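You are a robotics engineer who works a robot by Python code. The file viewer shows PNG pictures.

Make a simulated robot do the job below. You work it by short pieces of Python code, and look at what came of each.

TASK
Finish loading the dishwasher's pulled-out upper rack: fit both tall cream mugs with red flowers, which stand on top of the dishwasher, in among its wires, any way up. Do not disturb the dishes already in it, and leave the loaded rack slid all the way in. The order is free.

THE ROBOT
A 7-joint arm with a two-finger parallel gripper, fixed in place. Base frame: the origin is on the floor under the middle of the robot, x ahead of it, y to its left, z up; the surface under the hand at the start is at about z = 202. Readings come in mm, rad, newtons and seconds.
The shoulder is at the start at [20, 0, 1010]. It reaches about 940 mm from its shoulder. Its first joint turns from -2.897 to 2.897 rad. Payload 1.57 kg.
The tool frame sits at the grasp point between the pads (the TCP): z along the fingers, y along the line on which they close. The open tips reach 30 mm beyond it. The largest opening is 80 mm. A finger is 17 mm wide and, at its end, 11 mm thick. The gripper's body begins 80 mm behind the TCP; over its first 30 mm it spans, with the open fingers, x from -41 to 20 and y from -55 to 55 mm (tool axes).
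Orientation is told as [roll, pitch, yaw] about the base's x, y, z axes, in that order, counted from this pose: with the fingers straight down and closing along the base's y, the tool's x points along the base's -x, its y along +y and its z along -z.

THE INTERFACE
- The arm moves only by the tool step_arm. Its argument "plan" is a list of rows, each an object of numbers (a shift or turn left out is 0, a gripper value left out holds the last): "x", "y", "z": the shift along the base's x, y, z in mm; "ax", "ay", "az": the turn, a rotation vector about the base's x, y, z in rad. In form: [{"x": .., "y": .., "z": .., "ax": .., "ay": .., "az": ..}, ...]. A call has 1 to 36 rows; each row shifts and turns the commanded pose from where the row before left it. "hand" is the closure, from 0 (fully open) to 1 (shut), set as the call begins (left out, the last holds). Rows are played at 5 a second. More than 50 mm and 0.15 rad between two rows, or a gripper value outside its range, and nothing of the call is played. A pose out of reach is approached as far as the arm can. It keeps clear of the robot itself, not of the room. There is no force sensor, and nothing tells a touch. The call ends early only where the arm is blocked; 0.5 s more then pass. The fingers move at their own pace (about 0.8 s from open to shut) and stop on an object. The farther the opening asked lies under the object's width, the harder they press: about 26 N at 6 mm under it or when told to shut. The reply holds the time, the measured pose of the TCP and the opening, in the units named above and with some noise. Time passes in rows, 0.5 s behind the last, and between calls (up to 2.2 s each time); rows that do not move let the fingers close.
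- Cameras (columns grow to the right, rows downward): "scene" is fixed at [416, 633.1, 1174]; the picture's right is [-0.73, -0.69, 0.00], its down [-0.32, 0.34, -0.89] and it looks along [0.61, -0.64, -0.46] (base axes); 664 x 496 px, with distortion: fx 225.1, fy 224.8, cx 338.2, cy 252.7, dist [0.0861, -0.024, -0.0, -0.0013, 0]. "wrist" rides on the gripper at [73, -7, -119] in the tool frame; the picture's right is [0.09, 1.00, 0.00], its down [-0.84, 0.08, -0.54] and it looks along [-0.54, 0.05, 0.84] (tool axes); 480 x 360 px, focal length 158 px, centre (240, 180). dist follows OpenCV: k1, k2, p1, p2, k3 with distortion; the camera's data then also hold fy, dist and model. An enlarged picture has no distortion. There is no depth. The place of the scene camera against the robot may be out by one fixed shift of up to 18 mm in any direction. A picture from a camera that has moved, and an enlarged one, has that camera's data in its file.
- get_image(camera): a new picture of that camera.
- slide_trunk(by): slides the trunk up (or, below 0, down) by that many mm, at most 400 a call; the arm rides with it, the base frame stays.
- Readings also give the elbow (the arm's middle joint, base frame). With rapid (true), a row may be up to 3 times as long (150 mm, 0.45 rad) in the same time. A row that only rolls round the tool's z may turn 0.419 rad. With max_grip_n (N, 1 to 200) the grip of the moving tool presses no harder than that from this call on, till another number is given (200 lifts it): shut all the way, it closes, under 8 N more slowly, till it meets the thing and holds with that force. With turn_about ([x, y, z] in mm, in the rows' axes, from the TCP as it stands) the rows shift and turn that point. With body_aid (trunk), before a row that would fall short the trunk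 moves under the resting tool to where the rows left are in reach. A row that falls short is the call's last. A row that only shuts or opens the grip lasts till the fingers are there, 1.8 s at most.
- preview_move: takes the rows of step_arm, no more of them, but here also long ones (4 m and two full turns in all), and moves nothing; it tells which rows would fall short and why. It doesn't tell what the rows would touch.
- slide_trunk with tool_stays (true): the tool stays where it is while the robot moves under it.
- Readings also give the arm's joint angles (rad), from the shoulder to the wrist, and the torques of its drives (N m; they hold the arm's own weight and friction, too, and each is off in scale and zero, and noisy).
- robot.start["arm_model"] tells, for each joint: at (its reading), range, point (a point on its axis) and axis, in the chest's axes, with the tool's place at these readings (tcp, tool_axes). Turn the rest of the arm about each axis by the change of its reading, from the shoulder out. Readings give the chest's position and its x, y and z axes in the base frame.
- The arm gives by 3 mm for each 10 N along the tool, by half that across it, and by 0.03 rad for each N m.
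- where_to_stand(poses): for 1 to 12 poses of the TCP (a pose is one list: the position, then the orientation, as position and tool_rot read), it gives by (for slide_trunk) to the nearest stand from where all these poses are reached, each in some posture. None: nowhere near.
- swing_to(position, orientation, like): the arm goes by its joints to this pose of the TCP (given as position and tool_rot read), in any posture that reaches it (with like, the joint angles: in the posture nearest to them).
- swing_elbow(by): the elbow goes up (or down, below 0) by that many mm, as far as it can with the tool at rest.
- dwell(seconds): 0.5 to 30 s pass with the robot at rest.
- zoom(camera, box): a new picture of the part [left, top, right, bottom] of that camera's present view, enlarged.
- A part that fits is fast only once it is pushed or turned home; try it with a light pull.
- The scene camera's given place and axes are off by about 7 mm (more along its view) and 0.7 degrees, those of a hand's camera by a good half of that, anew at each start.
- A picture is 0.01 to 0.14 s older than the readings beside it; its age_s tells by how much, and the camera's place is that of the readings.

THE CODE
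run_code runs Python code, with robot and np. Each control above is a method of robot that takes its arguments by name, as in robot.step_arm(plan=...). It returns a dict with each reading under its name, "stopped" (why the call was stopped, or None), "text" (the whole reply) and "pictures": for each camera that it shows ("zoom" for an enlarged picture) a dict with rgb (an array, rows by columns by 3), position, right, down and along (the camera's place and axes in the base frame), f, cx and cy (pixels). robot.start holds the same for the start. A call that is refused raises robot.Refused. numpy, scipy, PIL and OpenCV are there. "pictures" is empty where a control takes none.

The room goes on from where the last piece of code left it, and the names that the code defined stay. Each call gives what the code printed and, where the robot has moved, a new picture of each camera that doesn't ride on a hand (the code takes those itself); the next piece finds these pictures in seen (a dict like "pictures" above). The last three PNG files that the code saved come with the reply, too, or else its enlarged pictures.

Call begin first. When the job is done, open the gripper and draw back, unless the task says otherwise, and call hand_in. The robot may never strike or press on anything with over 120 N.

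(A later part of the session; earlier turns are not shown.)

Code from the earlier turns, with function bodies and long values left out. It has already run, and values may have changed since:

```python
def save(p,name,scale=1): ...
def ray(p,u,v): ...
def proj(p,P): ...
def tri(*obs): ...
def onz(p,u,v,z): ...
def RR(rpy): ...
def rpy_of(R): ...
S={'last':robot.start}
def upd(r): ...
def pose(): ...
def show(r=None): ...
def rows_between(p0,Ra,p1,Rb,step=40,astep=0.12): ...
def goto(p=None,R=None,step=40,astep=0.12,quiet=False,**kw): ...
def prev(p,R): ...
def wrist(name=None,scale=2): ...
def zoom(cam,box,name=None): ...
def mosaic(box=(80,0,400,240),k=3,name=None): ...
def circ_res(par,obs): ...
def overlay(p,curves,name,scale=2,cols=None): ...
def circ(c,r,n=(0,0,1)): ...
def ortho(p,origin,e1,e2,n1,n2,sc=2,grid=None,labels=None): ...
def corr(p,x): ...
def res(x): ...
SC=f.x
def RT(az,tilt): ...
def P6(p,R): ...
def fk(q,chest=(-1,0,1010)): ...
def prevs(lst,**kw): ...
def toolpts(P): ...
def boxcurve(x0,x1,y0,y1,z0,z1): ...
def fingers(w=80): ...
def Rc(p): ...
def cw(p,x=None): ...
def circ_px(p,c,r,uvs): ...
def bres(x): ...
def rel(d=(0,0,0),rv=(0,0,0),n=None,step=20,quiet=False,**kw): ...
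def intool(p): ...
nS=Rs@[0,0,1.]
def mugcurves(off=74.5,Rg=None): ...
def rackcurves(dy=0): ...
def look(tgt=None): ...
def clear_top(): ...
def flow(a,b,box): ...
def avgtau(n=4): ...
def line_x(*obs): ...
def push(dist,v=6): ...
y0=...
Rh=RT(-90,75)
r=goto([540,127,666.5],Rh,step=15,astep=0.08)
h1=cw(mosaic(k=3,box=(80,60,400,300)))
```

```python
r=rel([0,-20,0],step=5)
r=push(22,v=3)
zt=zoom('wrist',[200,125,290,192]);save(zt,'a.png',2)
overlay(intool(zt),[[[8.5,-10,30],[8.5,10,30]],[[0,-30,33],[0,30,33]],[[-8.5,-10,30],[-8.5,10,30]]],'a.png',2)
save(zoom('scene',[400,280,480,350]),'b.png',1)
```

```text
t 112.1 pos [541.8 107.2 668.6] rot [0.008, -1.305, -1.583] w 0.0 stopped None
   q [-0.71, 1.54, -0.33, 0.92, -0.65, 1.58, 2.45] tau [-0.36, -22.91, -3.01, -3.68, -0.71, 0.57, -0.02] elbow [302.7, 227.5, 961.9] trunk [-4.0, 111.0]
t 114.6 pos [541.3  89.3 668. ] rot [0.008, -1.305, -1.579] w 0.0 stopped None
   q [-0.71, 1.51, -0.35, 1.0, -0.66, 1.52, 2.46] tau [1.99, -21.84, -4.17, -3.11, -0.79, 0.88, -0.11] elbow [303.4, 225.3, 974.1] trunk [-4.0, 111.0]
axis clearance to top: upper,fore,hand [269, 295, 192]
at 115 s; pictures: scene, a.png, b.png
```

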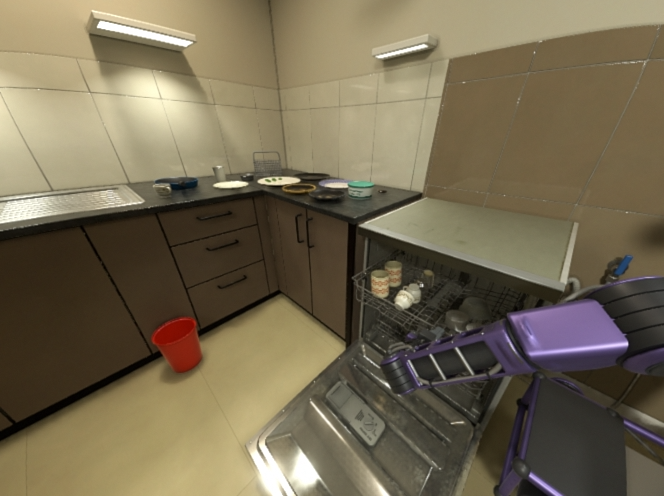

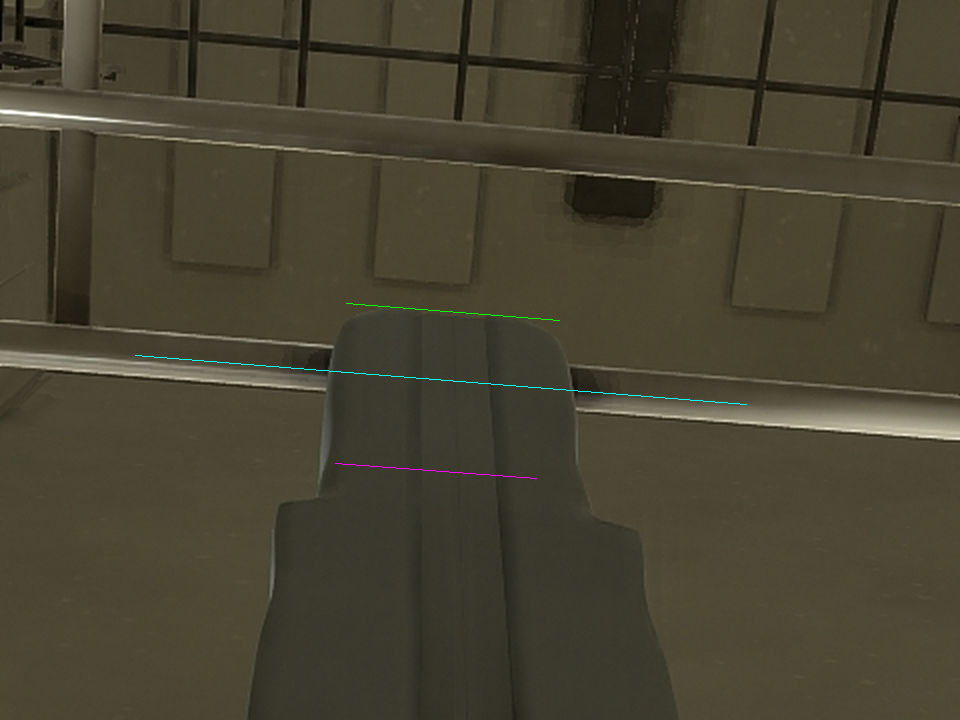

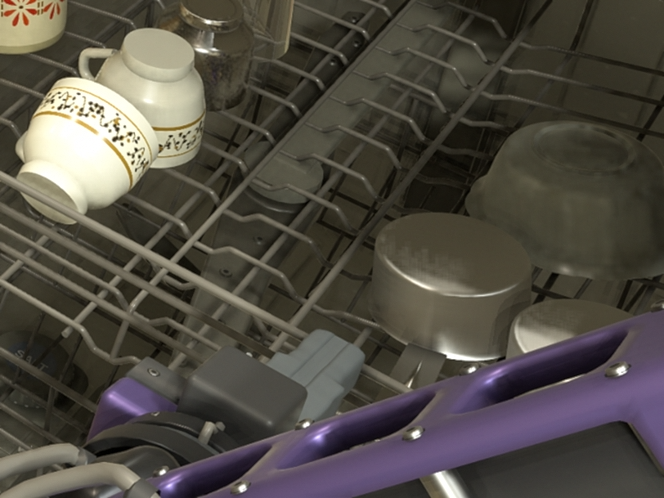

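```python
for dist in (50,40,30):
    y0=S['last']['position'][1]
    r=push(dist,v=5)
    if r['stopped'] or r['position'][1]-(y0-dist)>5 or r['joint torques'][0]>6: break
h2=cw(mosaic(k=2,box=(0,0,480,360),name='a.png'))
save(zoom('scene',[340,220,540,390]),'b.png',1.5)
```

```text
t 117.7 pos [540.8  37.3 669.7] rot [0.014, -1.308, -1.589] w 0.0 stopped None
   q [-0.66, 1.48, -0.36, 1.13, -0.7, 1.41, 2.5] tau [1.95, -19.01, -3.54, -3.03, -0.29, 0.04, -0.06] elbow [313.6, 211.2, 992.4] trunk [-4.0, 111.0]
axis clearance to top: upper,fore,hand [266, 275, 158]
t 120.0 pos [541.1  -1.2 669.2] rot [0.014, -1.307, -1.587] w 0.0 stopped None
   q [-0.64, 1.46, -0.39, 1.22, -0.72, 1.32, 2.52] tau [2.01, -19.85, -4.81, -1.76, -0.62, 0.34, -0.08] elbow [320.9, 204.6, 999.0] trunk [-9.0, 106.0]
axis clearance to top: upper,fore,hand [263, 254, 143]
t 122.0 pos [540.8 -32.4 670.4] rot [0.011, -1.307, -1.586] w 0.0 stopped None
   q [-0.61, 1.45, -0.42, 1.27, -0.74, 1.26, 2.53] tau [1.62, -19.44, -4.06, -2.04, -0.32, 0.48, -0.1] elbow [323.2, 193.9, 1004.9] trunk [-9.0, 106.0]
axis clearance to top: upper,fore,hand [259, 232, 133]
at 122 s; pictures: scene, a.png, b.png
```

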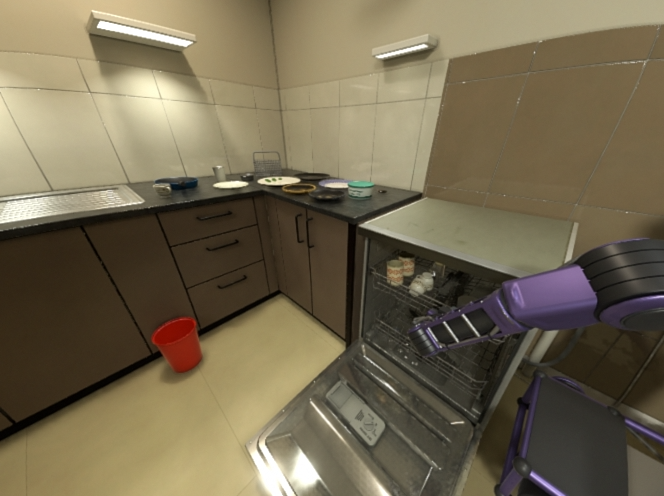

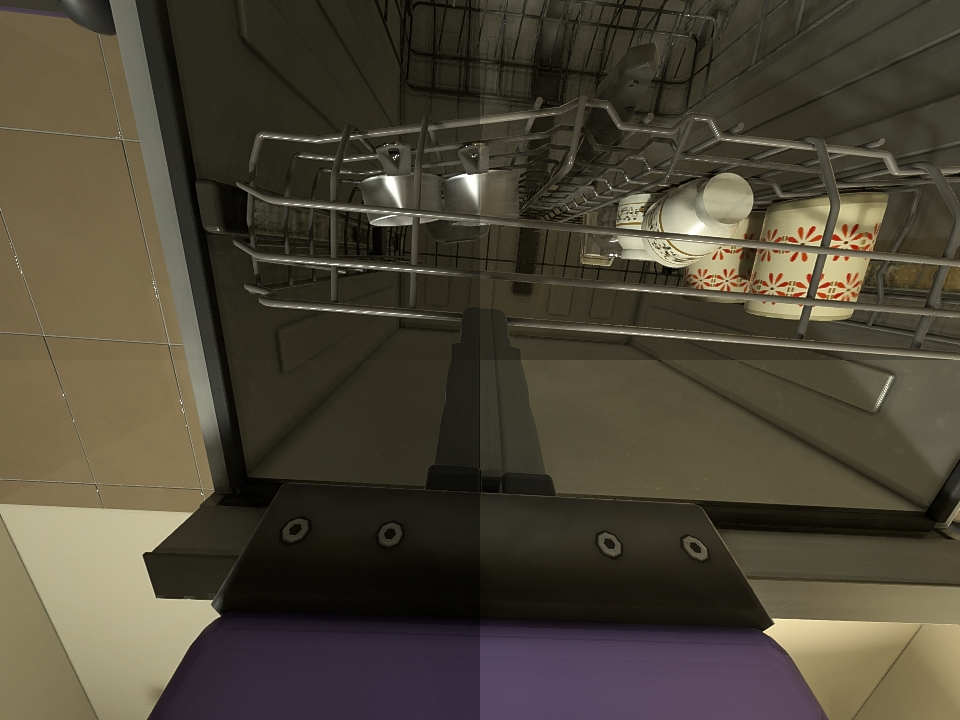

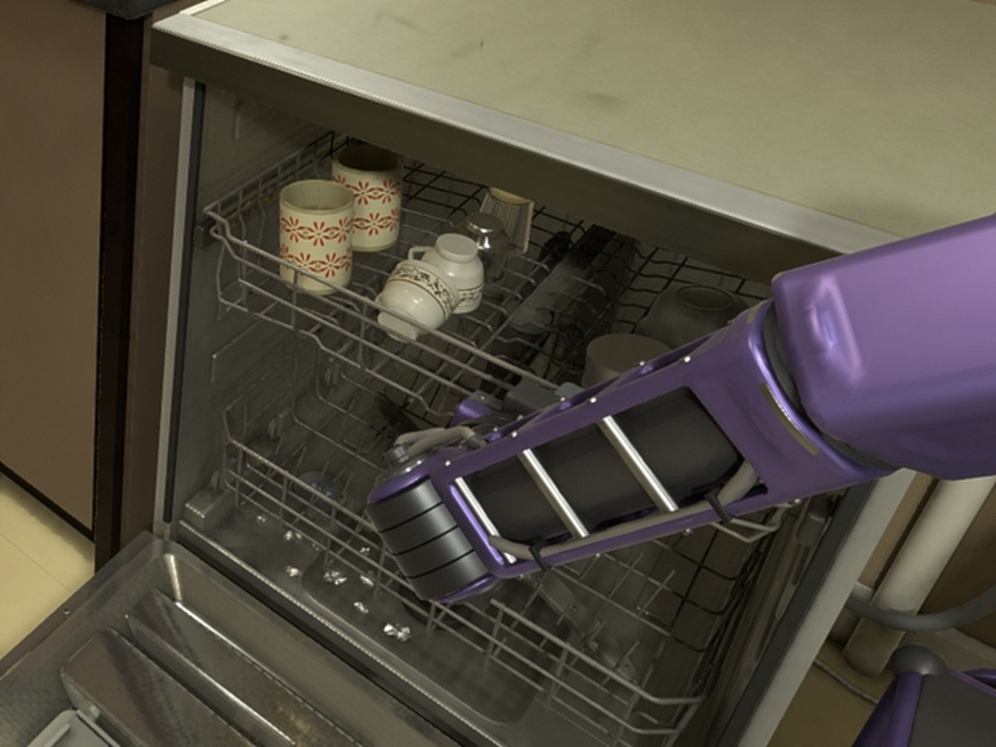

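```python
ycmd=S['last']['position'][1]
for i in range(22):
    r=upd(robot.step_arm(plan=[{'y':-2.5,'z':-0.4 if i<2 else 0}]*2));ycmd-=5
    print(r['position'],'lag %.1f'%(r['position'][1]-ycmd),r['joint torques'],r['stopped'])
    if r['stopped'] or r['joint torques'][0]>5 or r['position'][1]-ycmd>4.5: break
clear_top()
h3=cw(mosaic(k=2,box=(0,0,480,360),name='a.png'))
save(zoom('scene',[340,220,540,390]),'b.png',1.5)
```

```text
[541.2, -37.2, 669.0] lag 0.2 [1.4, -19.09, -4.33, -2.5, -0.53, 0.12, -0.09] None
[542.3, -42.8, 670.1] lag -0.4 [1.78, -18.85, -4.22, -2.05, -0.33, -0.04, -0.06] None
[540.9, -47.5, 668.2] lag -0.1 [1.94, -19.11, -3.63, -1.94, -0.35, -0.11, -0.12] None
[541.7, -52.7, 667.5] lag -0.3 [1.39, -18.46, -3.44, -1.34, 0.04, 0.18, -0.06] None
[541.4, -57.4, 667.8] lag 0.0 [1.44, -18.32, -3.33, -0.85, 0.07, 0.2, -0.06] None
[542.1, -61.3, 668.3] lag 1.1 [1.74, -18.58, -3.81, -1.72, -0.13, -0.02, -0.11] None
[540.5, -67.5, 667.9] lag -0.1 [1.85, -18.06, -3.86, -1.39, 0.04, 0.11, -0.11] None
[539.7, -71.2, 667.7] lag 1.2 [1.73, -19.09, -4.78, -1.01, -0.11, 0.57, -0.04] None
[541.3, -77.7, 667.6] lag -0.3 [1.18, -20.1, -5.08, -0.24, -0.31, 1.15, -0.03] None
[540.7, -82.8, 667.9] lag -0.4 [1.56, -18.36, -4.72, -1.59, -0.37, 0.39, -0.04] None
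[540.6, -86.9, 666.6] lag 0.5 [1.62, -20.2, -5.59, -0.69, -0.48, 0.84, -0.01] None
[541.0, -90.6, 667.6] lag 1.8 [3.27, -18.05, -5.6, -1.7, -0.51, 0.38, -0.11] None
[541.0, -90.6, 667.6] lag 6.8 [7.3, -17.6, -8.26, 0.76, -0.96, 0.39, -0.04] None
axis clearance to top: upper,fore,hand [249, 181, 120]
at 132 s; pictures: scene, a.png, b.png
```

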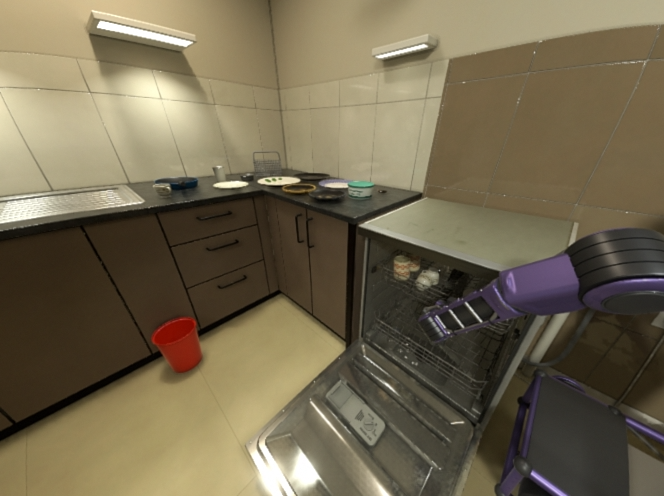

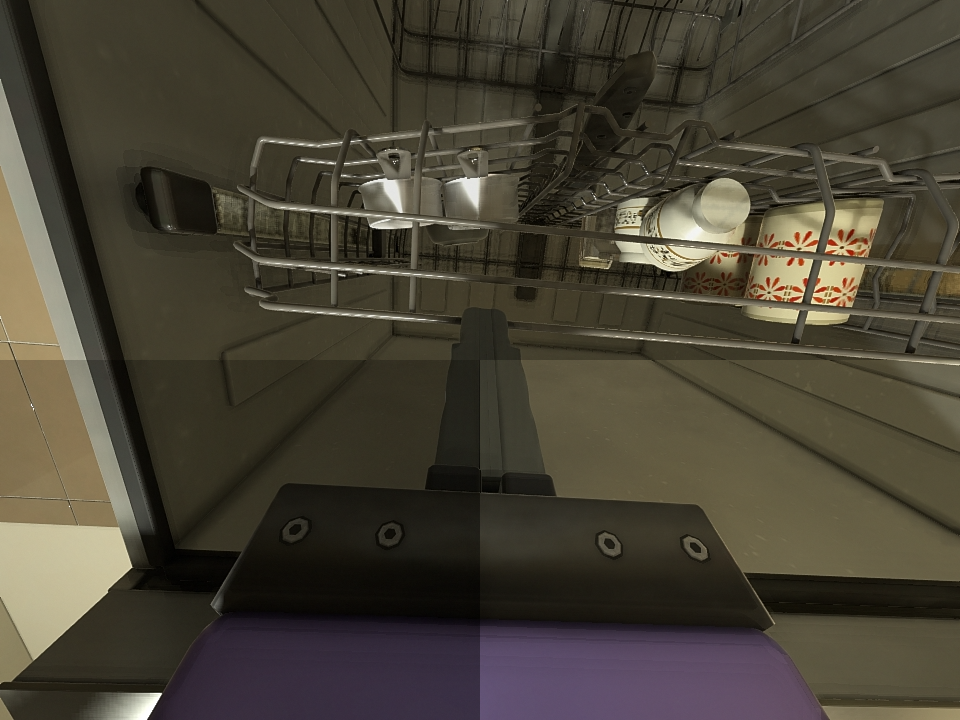

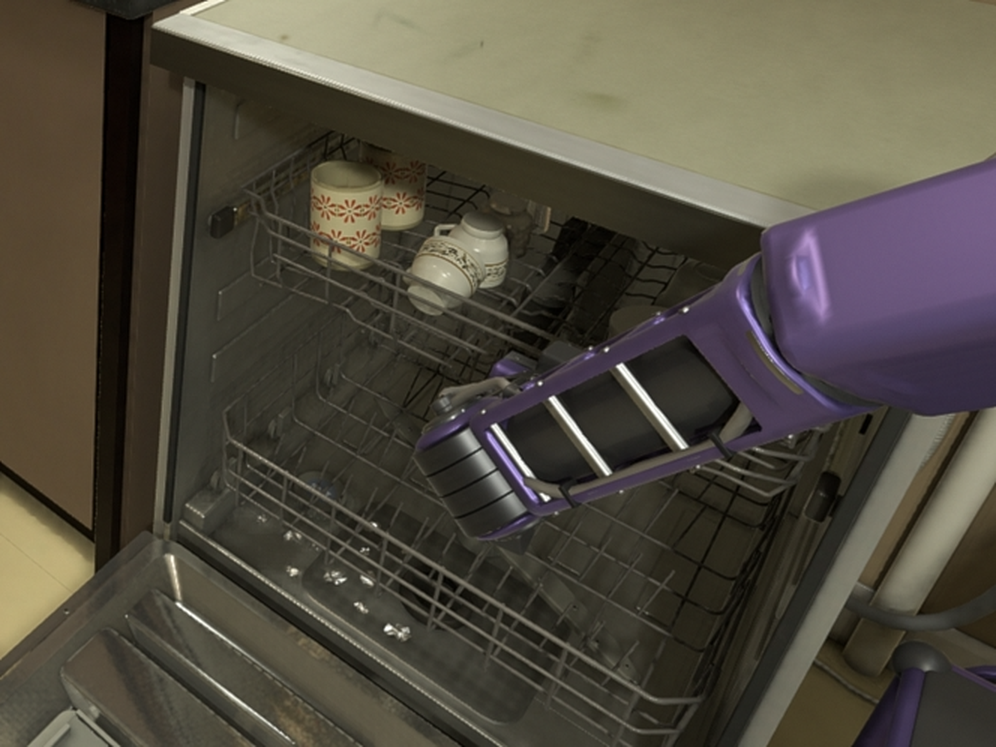

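```python
r=upd(robot.step_arm(plan=[{'y':-2},{'y':-2}]));show()
e0=cw(zoom('wrist',[180,100,340,200]))
r=rel([0,12,0],step=3)
r=rel([0,40,0],step=10)
e1=cw(zoom('wrist',[180,100,340,200]))
def bright(p,name,g=0.55,scale=2):
    q=dict(p);q['rgb']=(255*(p['rgb']/255.)**g).astype(np.uint8);save(q,name,scale)
bright(e0,'a.png');bright(e1,'b.png')
```

```text
t 132.2 pos [540.9 -90.6 667.7] rot [-0.003, -1.299, -1.569] w 0.0 stopped None
   q [-0.55, 1.45, -0.46, 1.35, -0.79, 1.14, 2.55] tau [11.37, -15.82, -11.07, 2.0, -1.3, 0.45, -0.04] elbow [337.0, 173.3, 1010.7] trunk [-9.0, 106.0]
t 133.5 pos [541.3 -89.5 667.6] rot [-0.007, -1.303, -1.564] w 0.0 stopped None
   q [-0.55, 1.45, -0.46, 1.34, -0.79, 1.15, 2.55] tau [-0.11, -20.36, -4.6, -2.67, -0.55, 0.86, -0.01] elbow [335.8, 173.7, 1007.4] trunk [-9.0, 106.0]
t 134.8 pos [540.7 -50.3 667.3] rot [-0.01, -1.304, -1.565] w 0.0 stopped None
   q [-0.59, 1.46, -0.43, 1.29, -0.75, 1.22, 2.53] tau [-0.78, -21.29, -4.43, -2.29, -0.69, 0.67, 0.02] elbow [329.2, 189.2, 1005.1] trunk [-5.0, 110.0]
at 135 s; pictures: scene, a.png, b.png
```

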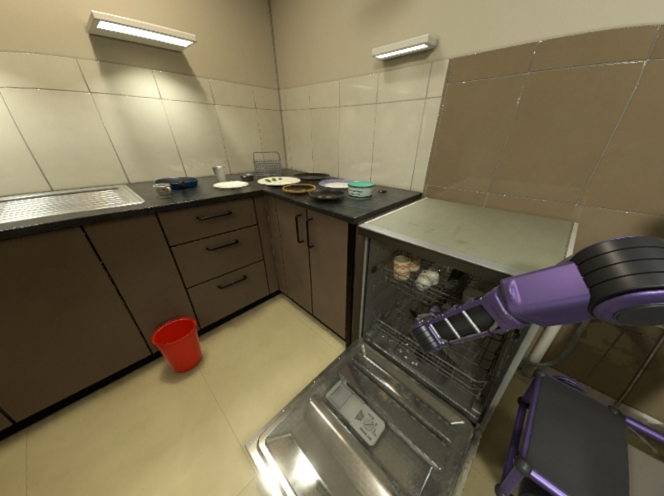

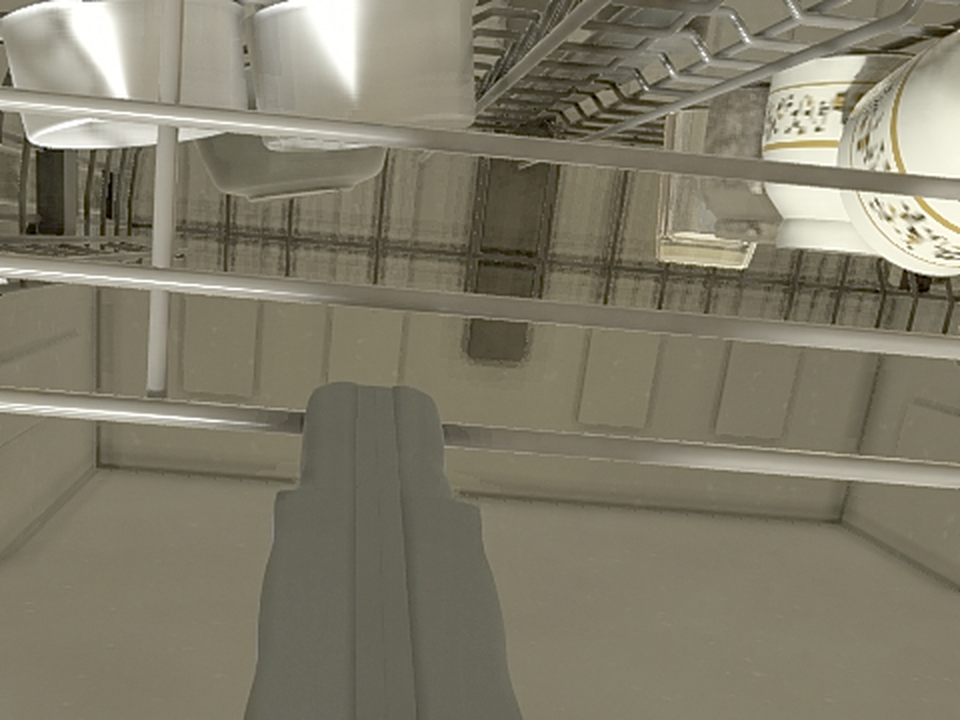

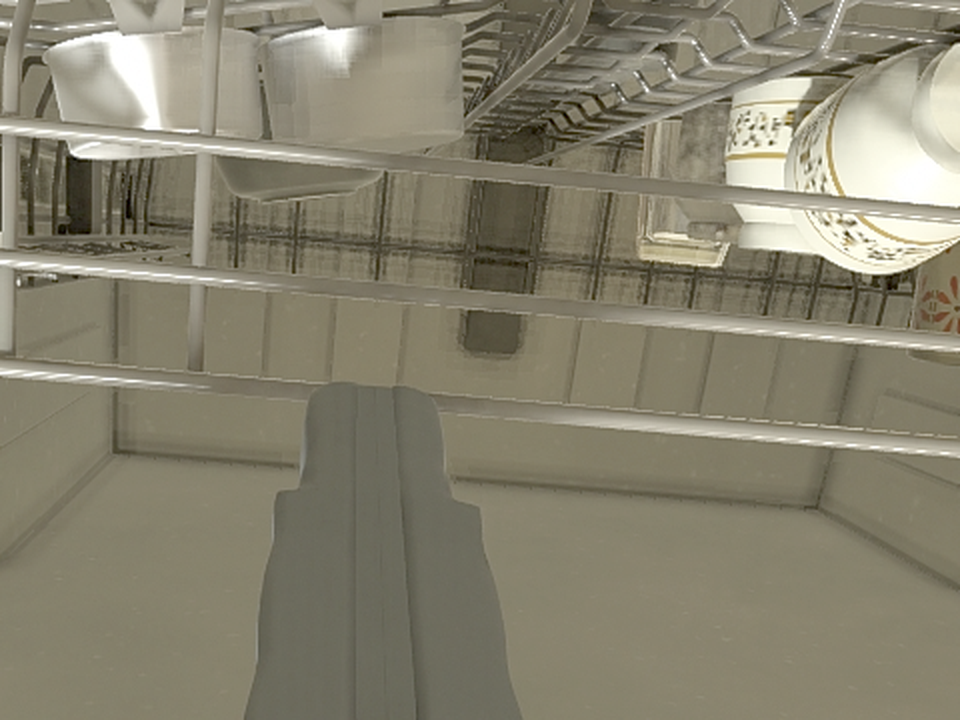

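```python
print('rail wire now',tri((e0,156/2,396/2),(e1,196/2,371/2)))
r=rel([0,110,10],step=20)
r=goto([540,130,760],RT(-90,65),step=25,hand=0.0)
e2=cw(mosaic(k=2,box=(0,0,480,360)))
q=dict(e2);q['rgb']=(255*(e2['rgb']/255.)**0.7).astype(np.uint8)
overlay(q,[[(400,-122.6,659),(880,-122.6,659)]],'a.png',1)
r=goto([470,200,900],RT(-60,25),step=30)
r=goto([430,200,1070],RT(0,0),step=35)
r=upd(robot.dwell(seconds=3));show()
e3=corr(zoom('scene',[350,225,540,380]),SC);q=dict(e3);q['rgb']=(255*(e3['rgb']/255.)**0.7).astype(np.uint8)
overlay(q,[[(400,-122.6,659),(880,-122.6,659)],circ([843,75-434.7,653.5],37,nS),circ([841,182-434.7,653.5],37,nS),[[720.4,109.3-434.7,614.5]],[[541,134.4-434.7,592.6]],[[717,223-434.7,578.5]]],'b.png',1.5)
```

```text
rail wire now (array([ 505.9, -112.8,  657.6]), array([0.1, 0.1]))
t 136.3 pos [541.3  60.  676.1] rot [-0.01, -1.304, -1.565] w 0.0 stopped None
   q [-0.69, 1.5, -0.38, 1.08, -0.66, 1.45, 2.47] tau [0.31, -21.49, -3.51, -3.36, -0.66, 0.67, -0.03] elbow [305.6, 223.4, 990.5] trunk [-5.0, 110.0]
t 137.7 pos [539.3 130.5 762.8] rot [0.005, -1.135, -1.571] w 80.0 stopped None
   q [-0.75, 1.25, -0.33, 1.17, -0.6, 1.48, 2.4] tau [-0.09, -21.78, -3.32, -4.91, -0.59, 0.69, -0.09] elbow [284.8, 232.5, 1077.1] trunk [-5.0, 110.0]
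t 139.8 pos [470.  199.3 898.9] rot [-0.003, -0.441, -1.048] w 80.0 stopped None
   q [-0.68, 0.47, -0.09, 1.78, -0.48, 0.98, 1.93] tau [-0.1, -15.26, -1.45, -6.18, -0.27, 0.2, -0.07] elbow [173.2, 120.5, 1293.6] trunk [-5.0, 110.0]
t 142.2 pos [ 430.   199.6 1071.4] rot [-0.001, 0.006, 0.002] w 80.0 stopped None
   q [-0.34, 0.2, 0.14, 1.59, -0.03, 1.36, 0.47] tau [-0.51, -12.84, -0.01, -6.71, -0.11, -0.05, -0.09] elbow [119.8, 39.4, 1334.3] trunk [-5.0, 110.0]
t 145.2 pos [ 430.2  199.8 1071.2] rot [-0.001, 0.006, 0.0] w 80.0 stopped None
   q [-0.34, 0.2, 0.14, 1.59, -0.03, 1.36, 0.48] tau [-0.27, -12.59, -0.19, -7.18, -0.05, -0.03, -0.03] elbow [119.8, 39.4, 1334.3] trunk [-5.0, 110.0]
at 145 s; pictures: scene, a.png, b.png
```

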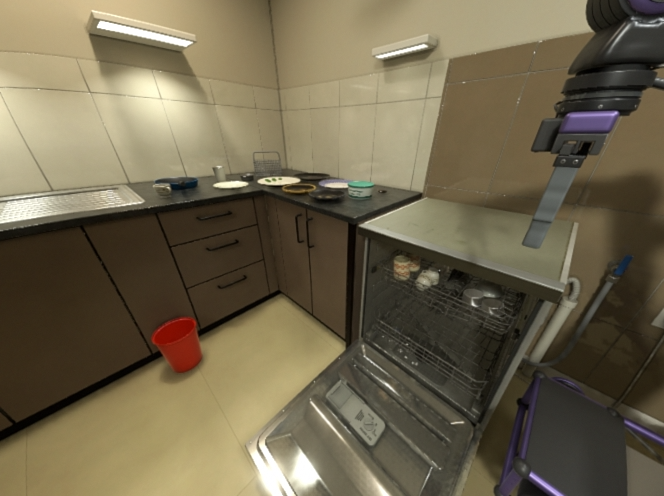

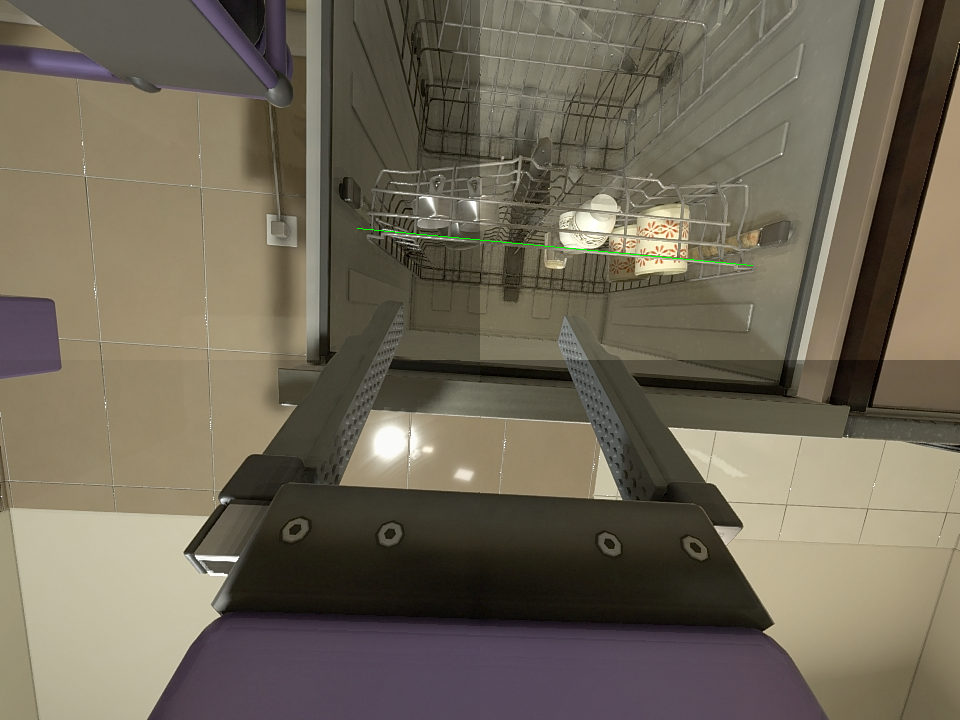

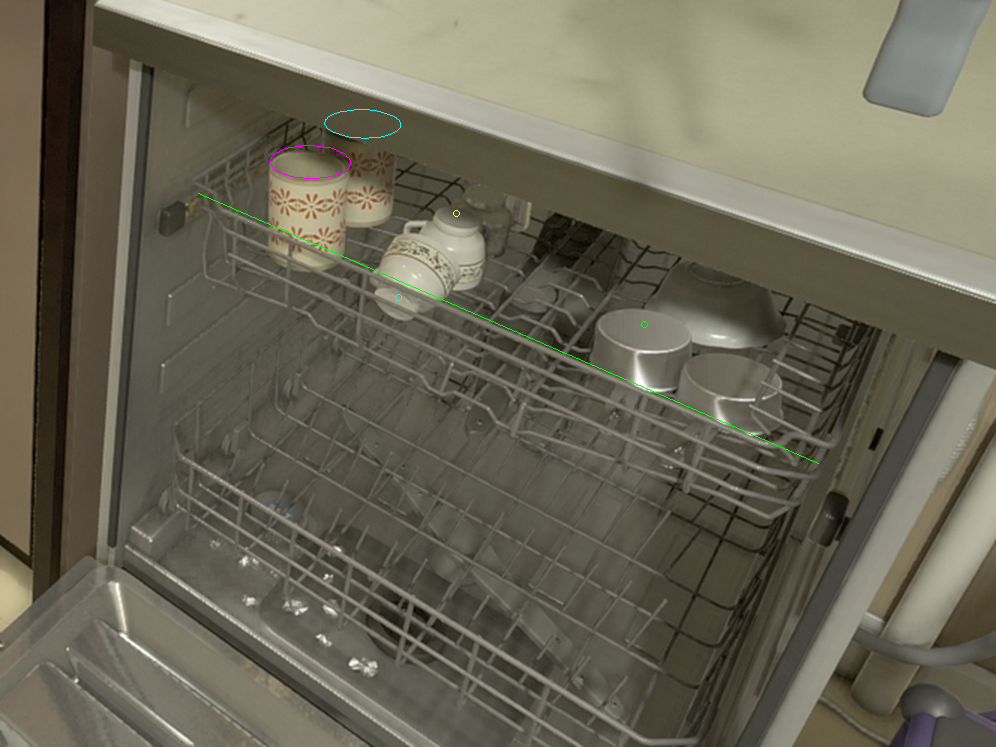

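```python
save(zoom('scene',[340,220,540,390]),'c.png',1.5)
zz=corr(zoom('scene',[340,220,540,390]),SC)
print(proj(zz,[[901.5,293.4-434.7,659.6],[901.5,293.4-424.7,659.6]])*1.5)
```

```text
[[239.7 184. ]
 [234.  187.6]]
at 145 s; pictures: c.png
```

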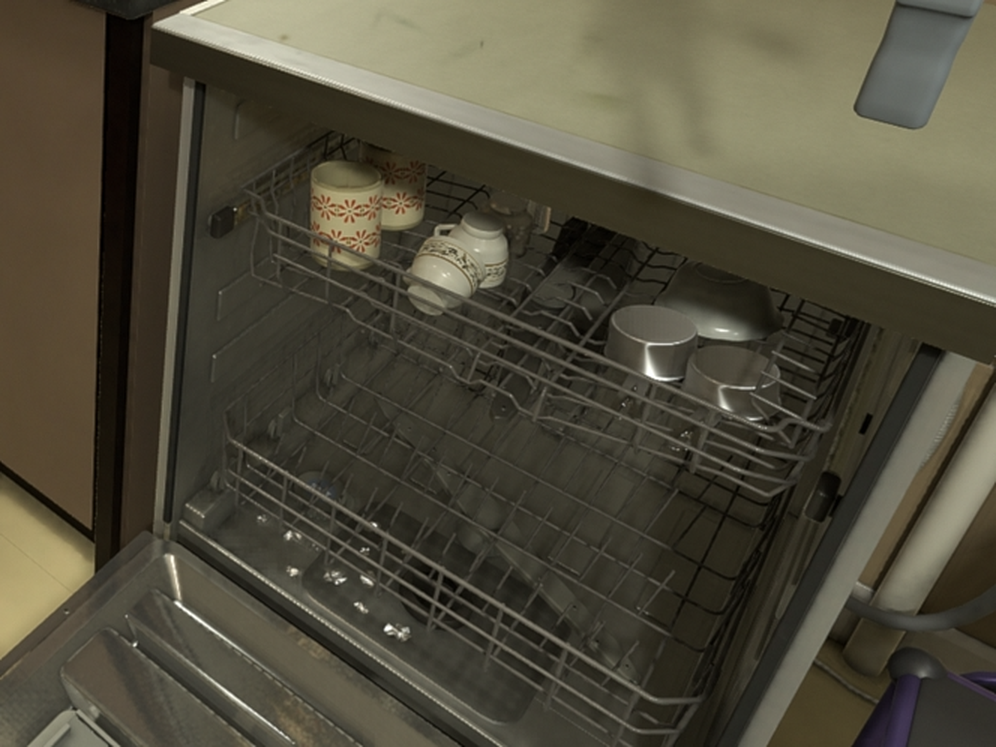

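Request:
hand_in()

```text
Handed in.
```

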